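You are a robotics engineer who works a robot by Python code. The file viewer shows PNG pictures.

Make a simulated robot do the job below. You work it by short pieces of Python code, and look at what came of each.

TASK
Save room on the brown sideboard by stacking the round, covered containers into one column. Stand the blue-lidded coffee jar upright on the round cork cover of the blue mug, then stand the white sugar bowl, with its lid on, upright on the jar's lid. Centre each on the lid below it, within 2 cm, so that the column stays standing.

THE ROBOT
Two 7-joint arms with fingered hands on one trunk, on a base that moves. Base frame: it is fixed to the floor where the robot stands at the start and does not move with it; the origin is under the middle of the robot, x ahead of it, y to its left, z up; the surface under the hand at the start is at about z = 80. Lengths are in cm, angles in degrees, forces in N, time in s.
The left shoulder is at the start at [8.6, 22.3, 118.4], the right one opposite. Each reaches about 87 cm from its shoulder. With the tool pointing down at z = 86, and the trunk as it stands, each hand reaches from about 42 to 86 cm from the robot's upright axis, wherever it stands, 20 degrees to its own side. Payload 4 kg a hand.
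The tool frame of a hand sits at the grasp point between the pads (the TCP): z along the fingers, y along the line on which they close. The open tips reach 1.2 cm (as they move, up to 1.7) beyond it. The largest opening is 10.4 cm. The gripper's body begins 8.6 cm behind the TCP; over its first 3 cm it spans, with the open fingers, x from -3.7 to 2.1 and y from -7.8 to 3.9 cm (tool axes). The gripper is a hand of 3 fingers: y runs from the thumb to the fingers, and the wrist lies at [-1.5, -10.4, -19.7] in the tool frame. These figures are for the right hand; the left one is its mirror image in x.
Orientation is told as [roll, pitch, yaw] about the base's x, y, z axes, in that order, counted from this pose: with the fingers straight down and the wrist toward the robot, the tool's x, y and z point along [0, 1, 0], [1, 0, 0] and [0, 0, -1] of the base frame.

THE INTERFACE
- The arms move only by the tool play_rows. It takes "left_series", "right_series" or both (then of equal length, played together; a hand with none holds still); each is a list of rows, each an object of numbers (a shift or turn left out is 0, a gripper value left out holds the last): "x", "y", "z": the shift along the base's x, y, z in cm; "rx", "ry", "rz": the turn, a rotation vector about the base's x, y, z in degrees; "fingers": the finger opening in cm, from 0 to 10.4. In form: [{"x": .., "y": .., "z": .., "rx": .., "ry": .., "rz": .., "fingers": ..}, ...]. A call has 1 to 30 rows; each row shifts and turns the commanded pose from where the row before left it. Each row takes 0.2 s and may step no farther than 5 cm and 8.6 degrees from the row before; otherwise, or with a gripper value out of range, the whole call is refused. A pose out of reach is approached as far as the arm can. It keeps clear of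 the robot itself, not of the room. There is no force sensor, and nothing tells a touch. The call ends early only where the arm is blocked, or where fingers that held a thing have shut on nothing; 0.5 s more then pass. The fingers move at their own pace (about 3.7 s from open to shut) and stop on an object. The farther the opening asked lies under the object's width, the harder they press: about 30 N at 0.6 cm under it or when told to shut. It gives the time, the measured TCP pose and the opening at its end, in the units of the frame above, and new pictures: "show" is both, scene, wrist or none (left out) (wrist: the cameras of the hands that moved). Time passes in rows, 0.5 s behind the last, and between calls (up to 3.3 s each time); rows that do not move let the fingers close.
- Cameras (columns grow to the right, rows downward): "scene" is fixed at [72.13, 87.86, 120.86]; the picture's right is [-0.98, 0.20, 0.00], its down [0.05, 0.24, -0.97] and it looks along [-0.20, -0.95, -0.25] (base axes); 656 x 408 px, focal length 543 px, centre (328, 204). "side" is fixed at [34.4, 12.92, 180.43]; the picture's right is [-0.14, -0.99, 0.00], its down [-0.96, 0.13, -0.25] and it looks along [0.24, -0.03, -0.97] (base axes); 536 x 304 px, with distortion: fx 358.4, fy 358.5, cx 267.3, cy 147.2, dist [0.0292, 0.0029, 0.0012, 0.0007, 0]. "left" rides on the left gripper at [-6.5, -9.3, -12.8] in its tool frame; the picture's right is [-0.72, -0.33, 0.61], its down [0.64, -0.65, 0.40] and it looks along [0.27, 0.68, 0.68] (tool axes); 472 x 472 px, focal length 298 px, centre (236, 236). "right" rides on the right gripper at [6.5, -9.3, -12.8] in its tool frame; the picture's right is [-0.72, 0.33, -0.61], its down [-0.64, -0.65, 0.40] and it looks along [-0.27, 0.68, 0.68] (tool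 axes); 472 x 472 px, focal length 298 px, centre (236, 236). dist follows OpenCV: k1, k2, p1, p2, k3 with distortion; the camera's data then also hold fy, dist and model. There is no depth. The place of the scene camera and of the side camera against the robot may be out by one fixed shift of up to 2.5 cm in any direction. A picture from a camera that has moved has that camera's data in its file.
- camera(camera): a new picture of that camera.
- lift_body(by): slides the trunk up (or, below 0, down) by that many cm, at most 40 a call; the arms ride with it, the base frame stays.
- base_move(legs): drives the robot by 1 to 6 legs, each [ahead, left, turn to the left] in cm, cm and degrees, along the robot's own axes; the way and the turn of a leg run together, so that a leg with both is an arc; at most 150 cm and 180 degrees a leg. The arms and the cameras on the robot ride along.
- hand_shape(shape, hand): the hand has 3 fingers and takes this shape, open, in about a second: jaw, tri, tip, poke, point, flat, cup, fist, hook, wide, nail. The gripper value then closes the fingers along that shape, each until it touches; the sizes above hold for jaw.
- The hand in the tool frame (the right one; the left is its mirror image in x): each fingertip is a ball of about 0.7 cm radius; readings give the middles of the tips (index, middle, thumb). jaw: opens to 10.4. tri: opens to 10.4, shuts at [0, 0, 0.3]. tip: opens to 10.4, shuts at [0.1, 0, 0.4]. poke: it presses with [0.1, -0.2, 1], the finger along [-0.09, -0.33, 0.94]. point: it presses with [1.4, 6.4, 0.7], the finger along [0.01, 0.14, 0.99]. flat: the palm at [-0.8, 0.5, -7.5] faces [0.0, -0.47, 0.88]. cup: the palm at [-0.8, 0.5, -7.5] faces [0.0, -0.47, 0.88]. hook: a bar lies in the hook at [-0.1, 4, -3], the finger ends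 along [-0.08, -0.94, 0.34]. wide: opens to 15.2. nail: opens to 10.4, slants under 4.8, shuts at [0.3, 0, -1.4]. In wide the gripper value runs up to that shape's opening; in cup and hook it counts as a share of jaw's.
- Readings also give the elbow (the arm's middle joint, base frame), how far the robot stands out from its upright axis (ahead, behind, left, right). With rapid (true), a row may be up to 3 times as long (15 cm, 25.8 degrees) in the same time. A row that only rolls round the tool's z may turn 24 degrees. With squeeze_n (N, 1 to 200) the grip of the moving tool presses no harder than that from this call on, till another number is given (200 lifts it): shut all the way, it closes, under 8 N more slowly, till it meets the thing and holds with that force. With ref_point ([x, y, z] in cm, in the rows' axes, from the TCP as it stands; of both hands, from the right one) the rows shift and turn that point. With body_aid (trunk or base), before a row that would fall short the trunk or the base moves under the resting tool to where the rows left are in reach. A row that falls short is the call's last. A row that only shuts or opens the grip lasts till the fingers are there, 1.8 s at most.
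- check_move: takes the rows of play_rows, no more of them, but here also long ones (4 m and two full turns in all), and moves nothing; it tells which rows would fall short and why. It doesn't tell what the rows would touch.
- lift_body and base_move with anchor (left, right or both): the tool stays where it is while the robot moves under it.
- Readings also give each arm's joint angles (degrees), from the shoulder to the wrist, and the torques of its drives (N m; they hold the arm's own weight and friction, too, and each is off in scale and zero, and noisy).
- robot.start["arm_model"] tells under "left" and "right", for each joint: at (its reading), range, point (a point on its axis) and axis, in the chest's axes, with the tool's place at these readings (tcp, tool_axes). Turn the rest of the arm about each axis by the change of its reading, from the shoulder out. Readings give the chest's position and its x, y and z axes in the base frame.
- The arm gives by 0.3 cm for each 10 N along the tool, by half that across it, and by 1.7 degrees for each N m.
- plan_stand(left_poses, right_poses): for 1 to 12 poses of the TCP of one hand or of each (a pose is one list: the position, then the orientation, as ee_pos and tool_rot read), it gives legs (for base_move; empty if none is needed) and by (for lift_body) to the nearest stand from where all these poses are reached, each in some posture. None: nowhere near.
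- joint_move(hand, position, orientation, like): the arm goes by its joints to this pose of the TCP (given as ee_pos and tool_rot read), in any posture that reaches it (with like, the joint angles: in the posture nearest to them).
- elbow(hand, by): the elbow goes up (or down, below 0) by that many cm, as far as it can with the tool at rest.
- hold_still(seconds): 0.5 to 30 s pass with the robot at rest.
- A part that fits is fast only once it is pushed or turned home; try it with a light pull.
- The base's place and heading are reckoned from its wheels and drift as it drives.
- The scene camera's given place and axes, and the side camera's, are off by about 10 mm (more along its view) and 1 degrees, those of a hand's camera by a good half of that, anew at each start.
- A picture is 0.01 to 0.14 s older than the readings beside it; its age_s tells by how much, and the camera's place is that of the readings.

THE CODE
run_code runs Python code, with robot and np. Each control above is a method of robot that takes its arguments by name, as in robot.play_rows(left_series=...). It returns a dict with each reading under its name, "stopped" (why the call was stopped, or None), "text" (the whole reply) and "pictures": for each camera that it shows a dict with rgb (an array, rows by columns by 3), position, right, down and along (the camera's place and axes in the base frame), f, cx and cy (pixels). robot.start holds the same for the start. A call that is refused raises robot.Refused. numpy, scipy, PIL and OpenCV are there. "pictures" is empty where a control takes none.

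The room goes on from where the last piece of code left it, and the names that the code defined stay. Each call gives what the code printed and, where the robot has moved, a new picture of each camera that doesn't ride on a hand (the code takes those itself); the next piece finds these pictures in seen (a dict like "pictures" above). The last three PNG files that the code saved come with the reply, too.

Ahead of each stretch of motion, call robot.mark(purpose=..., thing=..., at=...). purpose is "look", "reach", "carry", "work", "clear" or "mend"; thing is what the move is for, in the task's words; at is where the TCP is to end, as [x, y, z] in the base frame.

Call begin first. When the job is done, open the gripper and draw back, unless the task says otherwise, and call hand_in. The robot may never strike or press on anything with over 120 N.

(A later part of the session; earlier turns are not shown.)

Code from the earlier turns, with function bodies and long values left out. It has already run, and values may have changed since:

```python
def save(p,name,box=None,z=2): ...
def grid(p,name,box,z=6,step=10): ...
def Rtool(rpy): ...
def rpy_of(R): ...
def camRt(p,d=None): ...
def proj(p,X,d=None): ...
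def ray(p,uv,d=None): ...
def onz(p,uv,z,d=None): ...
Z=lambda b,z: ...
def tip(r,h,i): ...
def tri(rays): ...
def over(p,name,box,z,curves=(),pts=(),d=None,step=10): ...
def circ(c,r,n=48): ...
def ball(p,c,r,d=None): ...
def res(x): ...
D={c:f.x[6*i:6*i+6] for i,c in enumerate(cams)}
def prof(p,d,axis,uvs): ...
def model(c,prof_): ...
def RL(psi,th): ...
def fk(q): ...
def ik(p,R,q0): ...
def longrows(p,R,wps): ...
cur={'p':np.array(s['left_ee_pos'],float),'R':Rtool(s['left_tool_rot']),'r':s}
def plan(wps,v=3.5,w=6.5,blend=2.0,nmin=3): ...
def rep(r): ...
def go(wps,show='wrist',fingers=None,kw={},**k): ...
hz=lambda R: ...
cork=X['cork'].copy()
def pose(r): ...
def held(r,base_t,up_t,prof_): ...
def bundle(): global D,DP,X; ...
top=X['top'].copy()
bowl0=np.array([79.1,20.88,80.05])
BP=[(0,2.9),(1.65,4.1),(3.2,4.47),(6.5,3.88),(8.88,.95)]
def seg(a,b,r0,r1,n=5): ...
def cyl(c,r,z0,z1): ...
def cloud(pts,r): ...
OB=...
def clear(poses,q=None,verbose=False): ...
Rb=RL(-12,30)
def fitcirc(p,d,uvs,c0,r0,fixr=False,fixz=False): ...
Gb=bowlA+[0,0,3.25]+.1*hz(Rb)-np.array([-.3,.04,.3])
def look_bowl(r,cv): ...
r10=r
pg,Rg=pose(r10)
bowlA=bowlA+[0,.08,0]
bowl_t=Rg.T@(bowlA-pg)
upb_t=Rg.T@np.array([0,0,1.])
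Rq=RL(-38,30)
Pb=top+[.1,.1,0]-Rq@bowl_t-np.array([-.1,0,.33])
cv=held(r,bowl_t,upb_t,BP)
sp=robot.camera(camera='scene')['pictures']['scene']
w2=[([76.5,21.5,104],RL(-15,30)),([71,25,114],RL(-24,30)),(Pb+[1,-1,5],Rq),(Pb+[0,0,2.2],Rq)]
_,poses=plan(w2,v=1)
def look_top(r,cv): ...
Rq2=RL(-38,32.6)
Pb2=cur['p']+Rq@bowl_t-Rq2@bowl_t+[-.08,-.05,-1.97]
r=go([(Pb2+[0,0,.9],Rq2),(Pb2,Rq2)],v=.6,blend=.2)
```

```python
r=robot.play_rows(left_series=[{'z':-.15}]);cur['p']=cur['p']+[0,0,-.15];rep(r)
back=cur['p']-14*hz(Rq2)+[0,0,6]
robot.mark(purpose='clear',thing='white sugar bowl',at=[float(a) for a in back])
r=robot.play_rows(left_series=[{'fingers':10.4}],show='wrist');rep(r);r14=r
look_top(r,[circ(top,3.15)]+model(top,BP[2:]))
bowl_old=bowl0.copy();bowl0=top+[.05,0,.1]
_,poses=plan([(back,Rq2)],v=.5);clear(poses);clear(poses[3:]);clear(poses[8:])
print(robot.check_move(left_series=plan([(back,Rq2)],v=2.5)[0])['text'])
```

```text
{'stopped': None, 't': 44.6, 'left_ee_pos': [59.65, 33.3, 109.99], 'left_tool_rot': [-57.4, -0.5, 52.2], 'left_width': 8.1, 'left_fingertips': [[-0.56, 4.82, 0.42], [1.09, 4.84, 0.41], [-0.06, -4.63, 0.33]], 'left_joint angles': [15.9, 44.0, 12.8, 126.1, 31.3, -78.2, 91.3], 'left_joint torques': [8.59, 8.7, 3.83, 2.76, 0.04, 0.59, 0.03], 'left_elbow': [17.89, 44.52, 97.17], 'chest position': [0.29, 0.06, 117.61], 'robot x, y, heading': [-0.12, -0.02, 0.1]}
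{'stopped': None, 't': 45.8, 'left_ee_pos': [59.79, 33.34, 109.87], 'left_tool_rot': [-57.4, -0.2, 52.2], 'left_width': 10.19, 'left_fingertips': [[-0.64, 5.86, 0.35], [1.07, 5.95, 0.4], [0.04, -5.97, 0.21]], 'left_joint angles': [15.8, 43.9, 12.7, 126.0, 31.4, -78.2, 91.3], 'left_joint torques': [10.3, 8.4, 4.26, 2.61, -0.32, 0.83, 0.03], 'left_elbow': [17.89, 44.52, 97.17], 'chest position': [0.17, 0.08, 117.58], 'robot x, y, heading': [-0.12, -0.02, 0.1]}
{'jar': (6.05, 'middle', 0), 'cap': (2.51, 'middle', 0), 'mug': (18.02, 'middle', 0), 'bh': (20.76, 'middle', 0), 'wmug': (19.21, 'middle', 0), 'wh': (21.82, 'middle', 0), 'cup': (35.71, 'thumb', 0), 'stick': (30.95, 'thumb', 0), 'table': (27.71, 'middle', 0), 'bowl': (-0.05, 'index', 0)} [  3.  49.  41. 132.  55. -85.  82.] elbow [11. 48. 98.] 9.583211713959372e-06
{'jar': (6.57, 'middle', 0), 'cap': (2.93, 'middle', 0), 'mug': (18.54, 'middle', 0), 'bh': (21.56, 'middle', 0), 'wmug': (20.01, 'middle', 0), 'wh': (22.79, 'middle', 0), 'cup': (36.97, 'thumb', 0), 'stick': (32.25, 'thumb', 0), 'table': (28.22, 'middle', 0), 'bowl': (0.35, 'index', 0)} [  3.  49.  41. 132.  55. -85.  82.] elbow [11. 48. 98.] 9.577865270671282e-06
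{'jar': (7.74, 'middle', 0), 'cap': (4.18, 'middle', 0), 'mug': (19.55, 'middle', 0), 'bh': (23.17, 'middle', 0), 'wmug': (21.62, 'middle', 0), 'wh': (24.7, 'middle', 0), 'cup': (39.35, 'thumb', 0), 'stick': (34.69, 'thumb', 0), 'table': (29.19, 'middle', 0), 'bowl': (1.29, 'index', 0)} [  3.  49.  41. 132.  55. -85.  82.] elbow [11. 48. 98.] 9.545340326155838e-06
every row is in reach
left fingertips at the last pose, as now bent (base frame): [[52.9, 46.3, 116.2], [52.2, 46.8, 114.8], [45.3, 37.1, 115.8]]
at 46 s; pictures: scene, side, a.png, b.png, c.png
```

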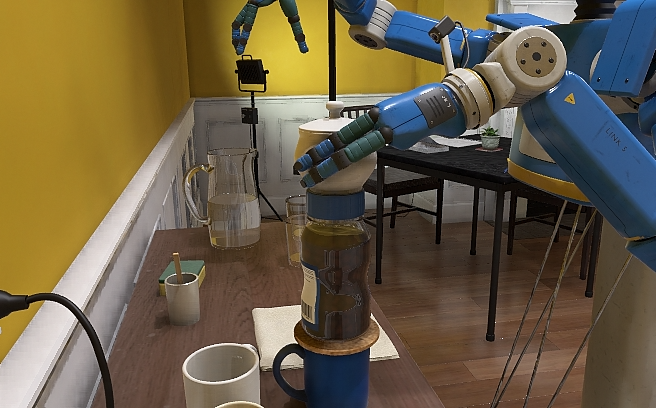

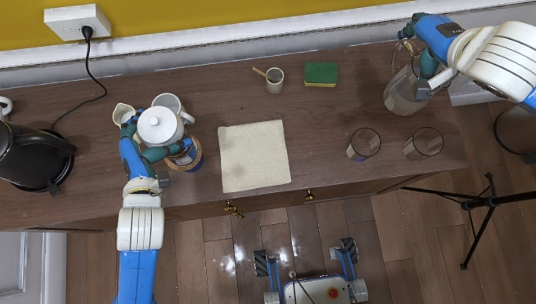

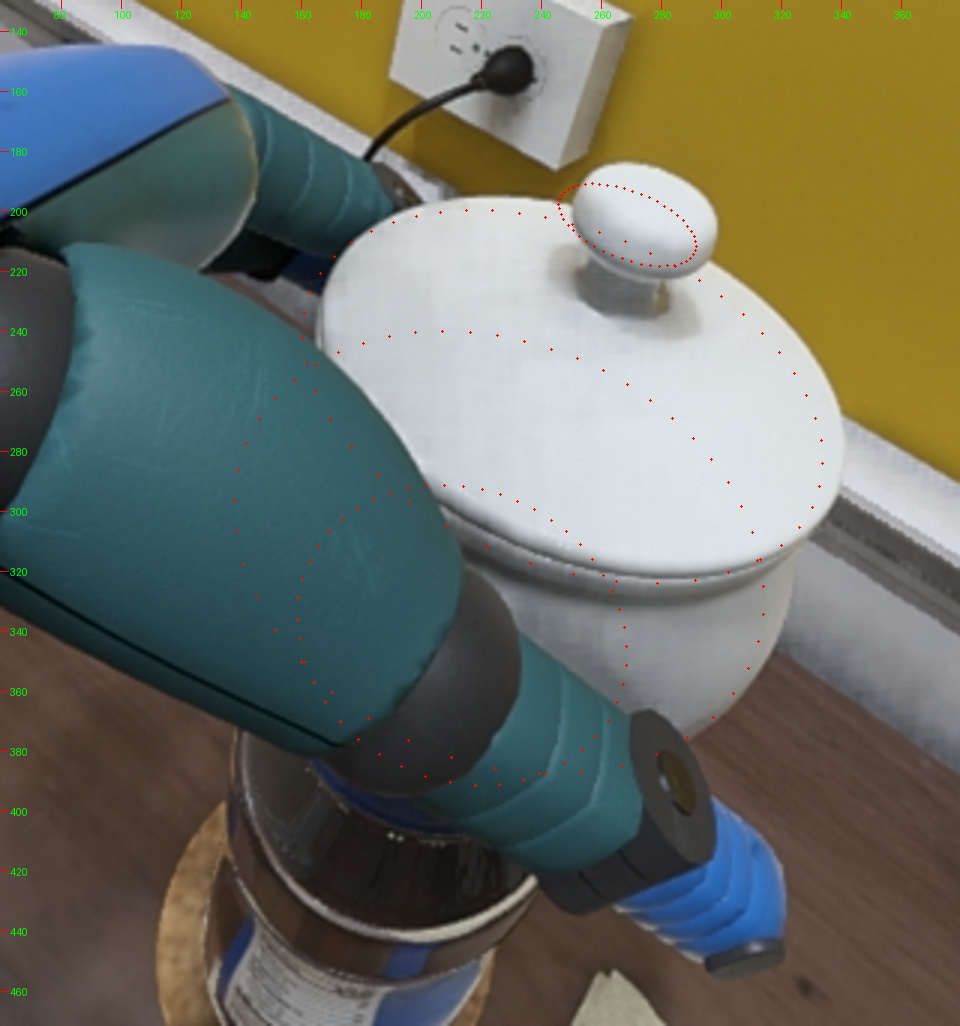

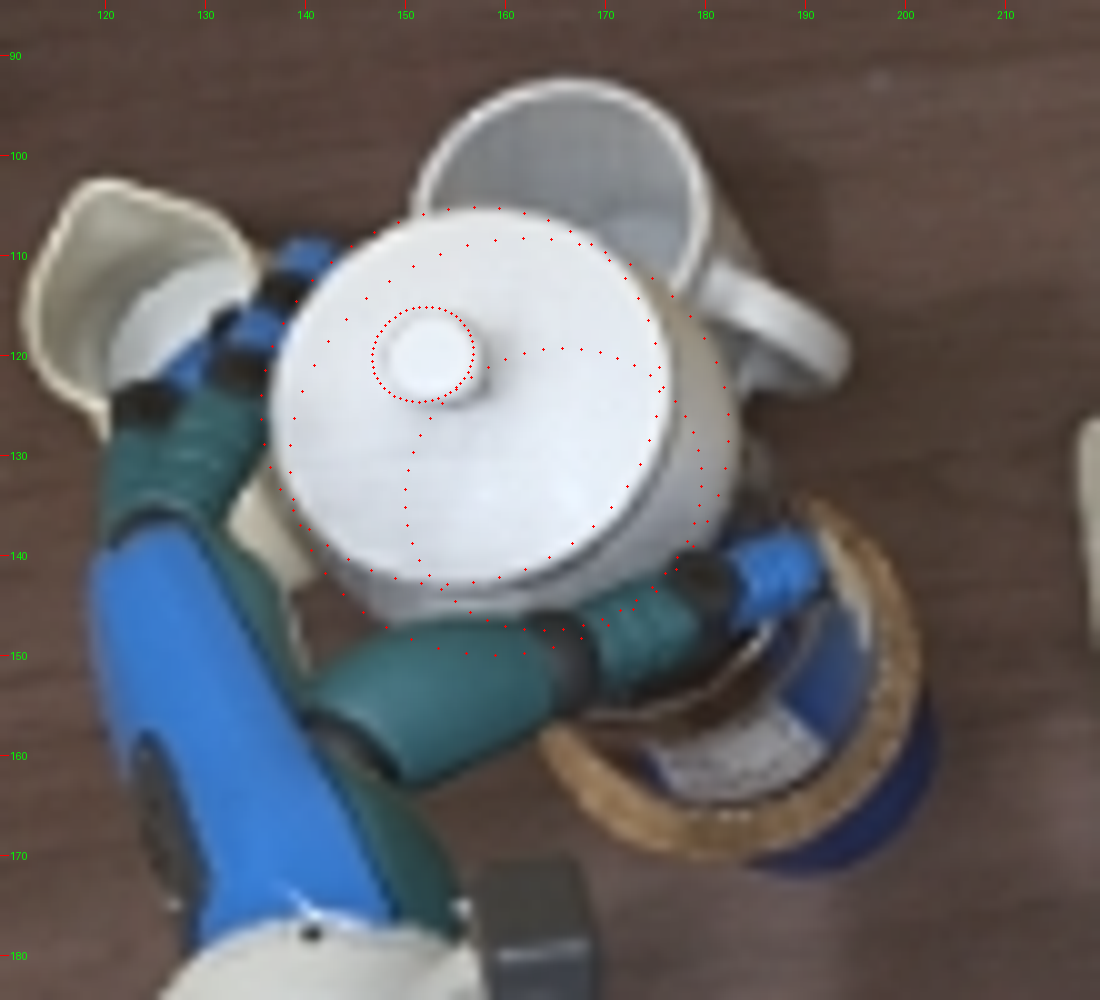

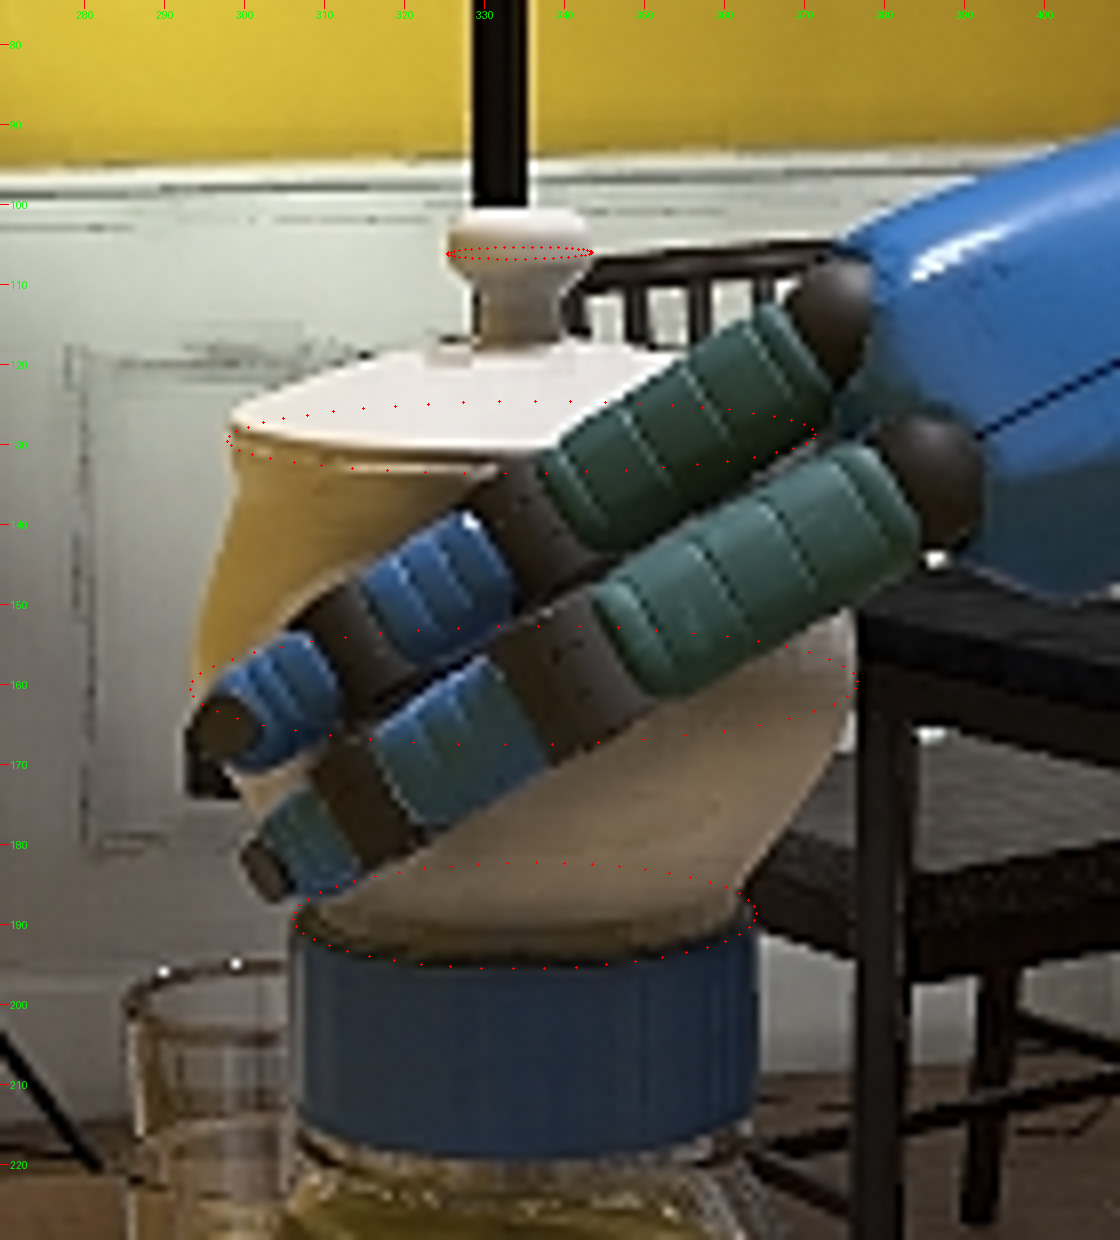

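```python
r=go([(back,Rq2)],v=2.5)
cv=[circ(cork,5),circ(top,3.15)]+model(top+[0,0,.15],BP[3:])
over(r['pictures']['left'],'a.png',(0,0,472,472),2,[],d=D['left'],step=40)
over(robot.camera(camera='side')['pictures']['side'],'b.png',(110,85,220,185),9,cv,d=D['side'])
over(robot.camera(camera='scene')['pictures']['scene'],'c.png',(250,85,420,408),4,cv,d=D['scene'],step=20)
```

```text
{'stopped': None, 't': 48.0, 'left_ee_pos': [48.67, 41.99, 115.95], 'left_tool_rot': [-57.4, -0.2, 52.1], 'left_width': 10.19, 'left_fingertips': [[-0.64, 5.86, 0.35], [1.07, 5.95, 0.4], [0.04, -5.97, 0.21]], 'left_joint angles': [3.2, 49.7, 42.3, 132.4, 55.4, -85.6, 82.4], 'left_joint torques': [5.77, 11.1, 3.58, 1.08, -0.13, 0.81, 0.05], 'left_elbow': [10.42, 48.18, 98.67], 'chest position': [0.13, 0.12, 117.56], 'robot x, y, heading': [-0.12, -0.02, 0.1]}
aim [ 48.99  41.99 115.55] [-57.4   0.   52. ] 9 rows
at 48 s; pictures: scene, side, a.png, b.png, c.png
```

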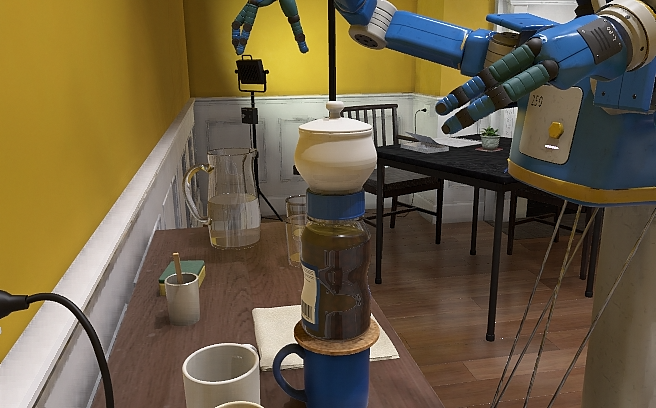

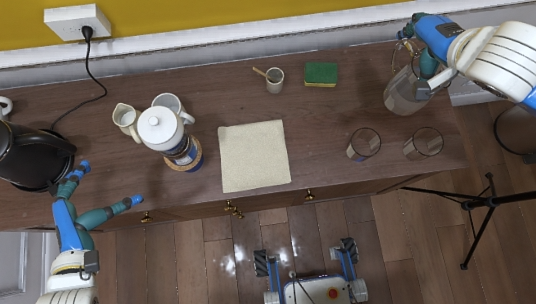

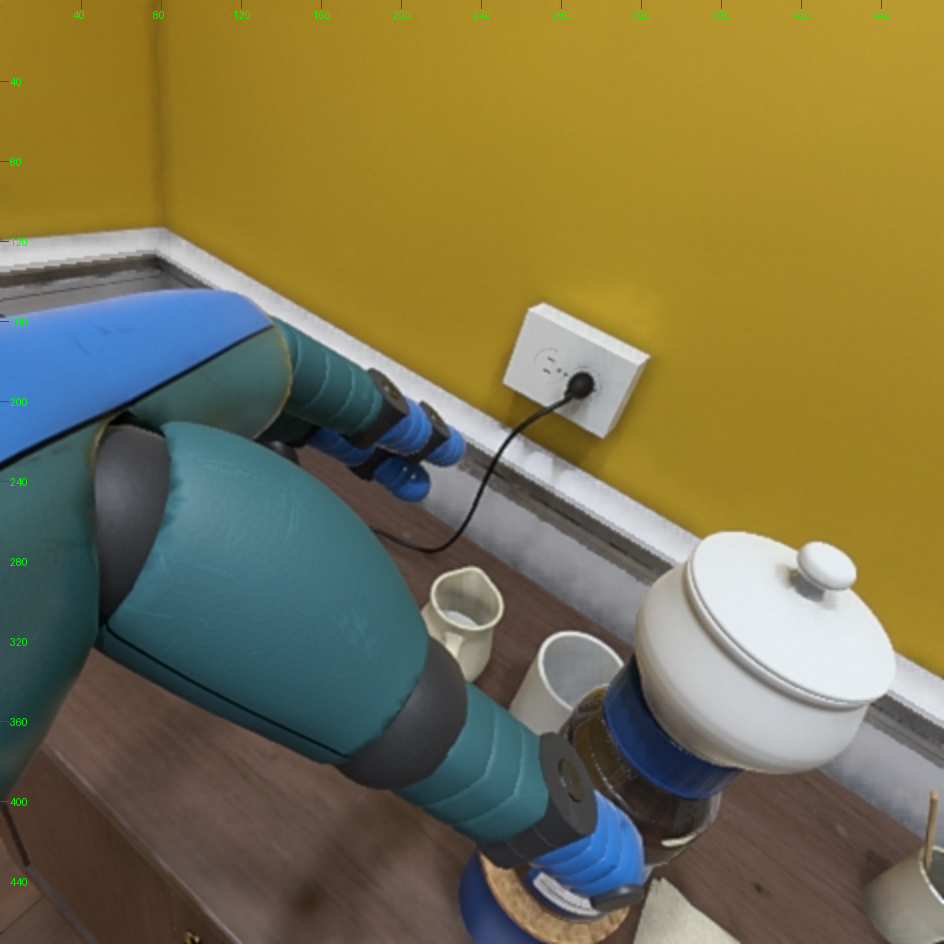

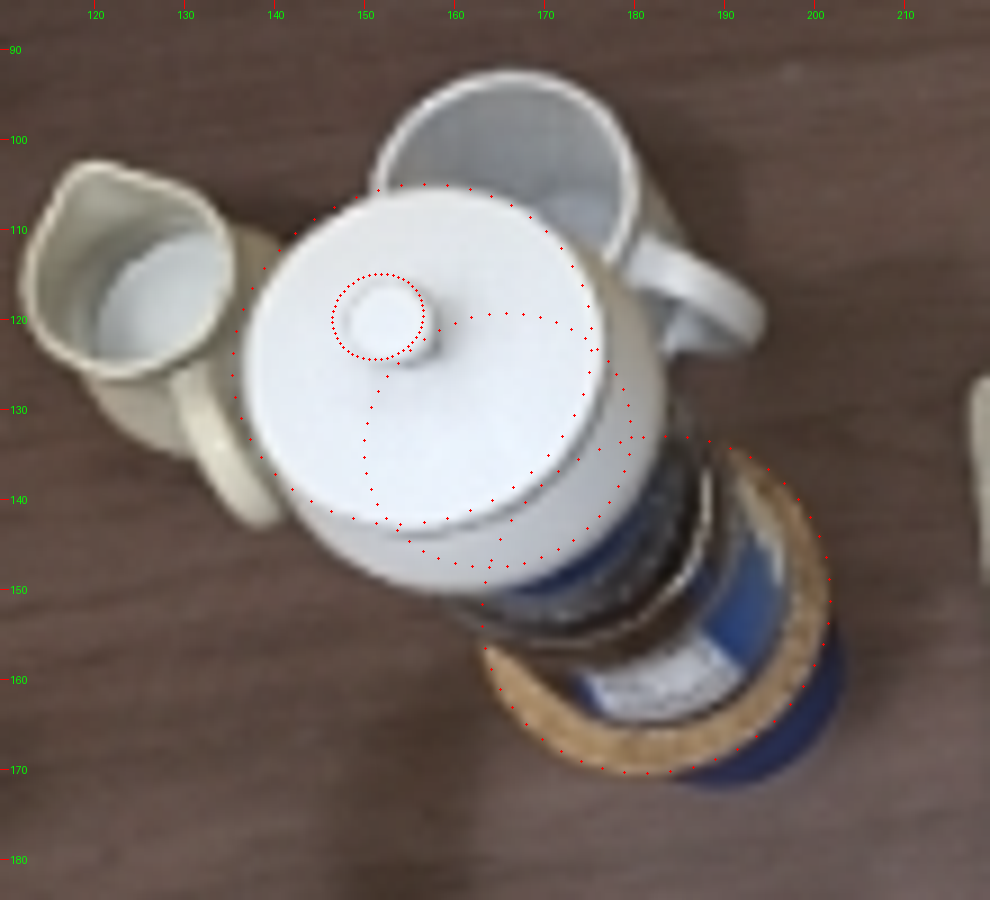

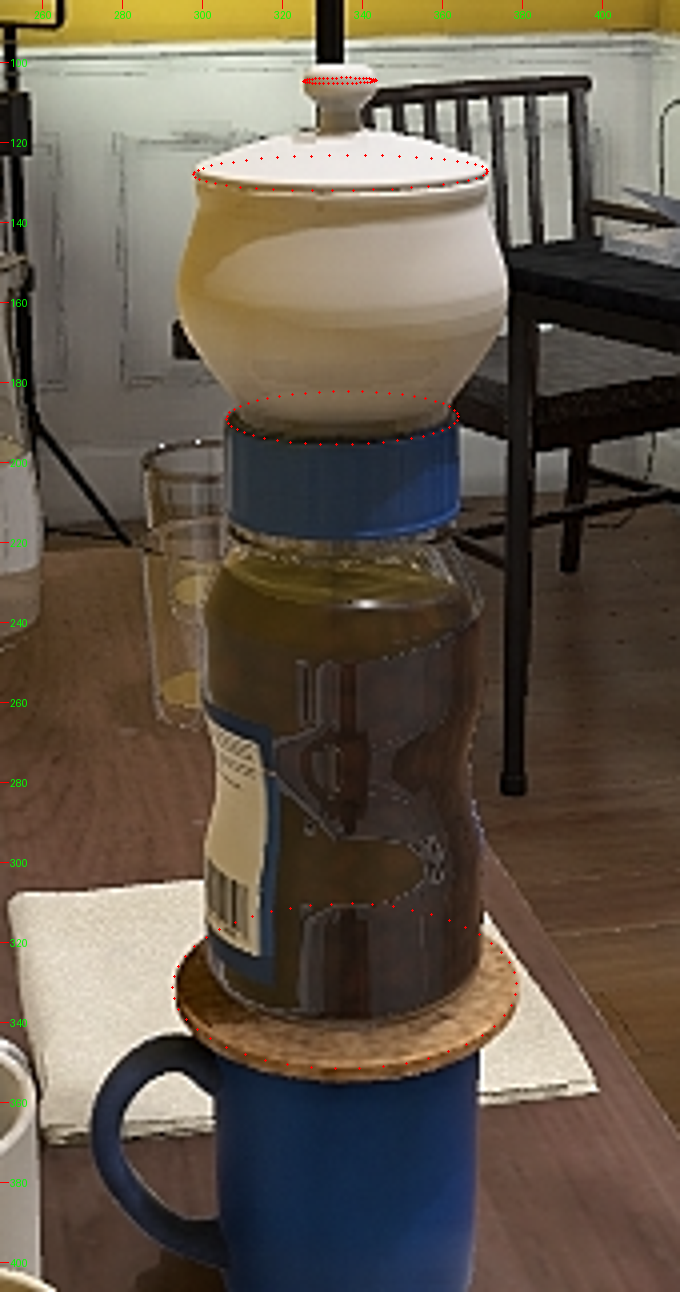

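Request:
hand_in()

```text
Handed in.
```

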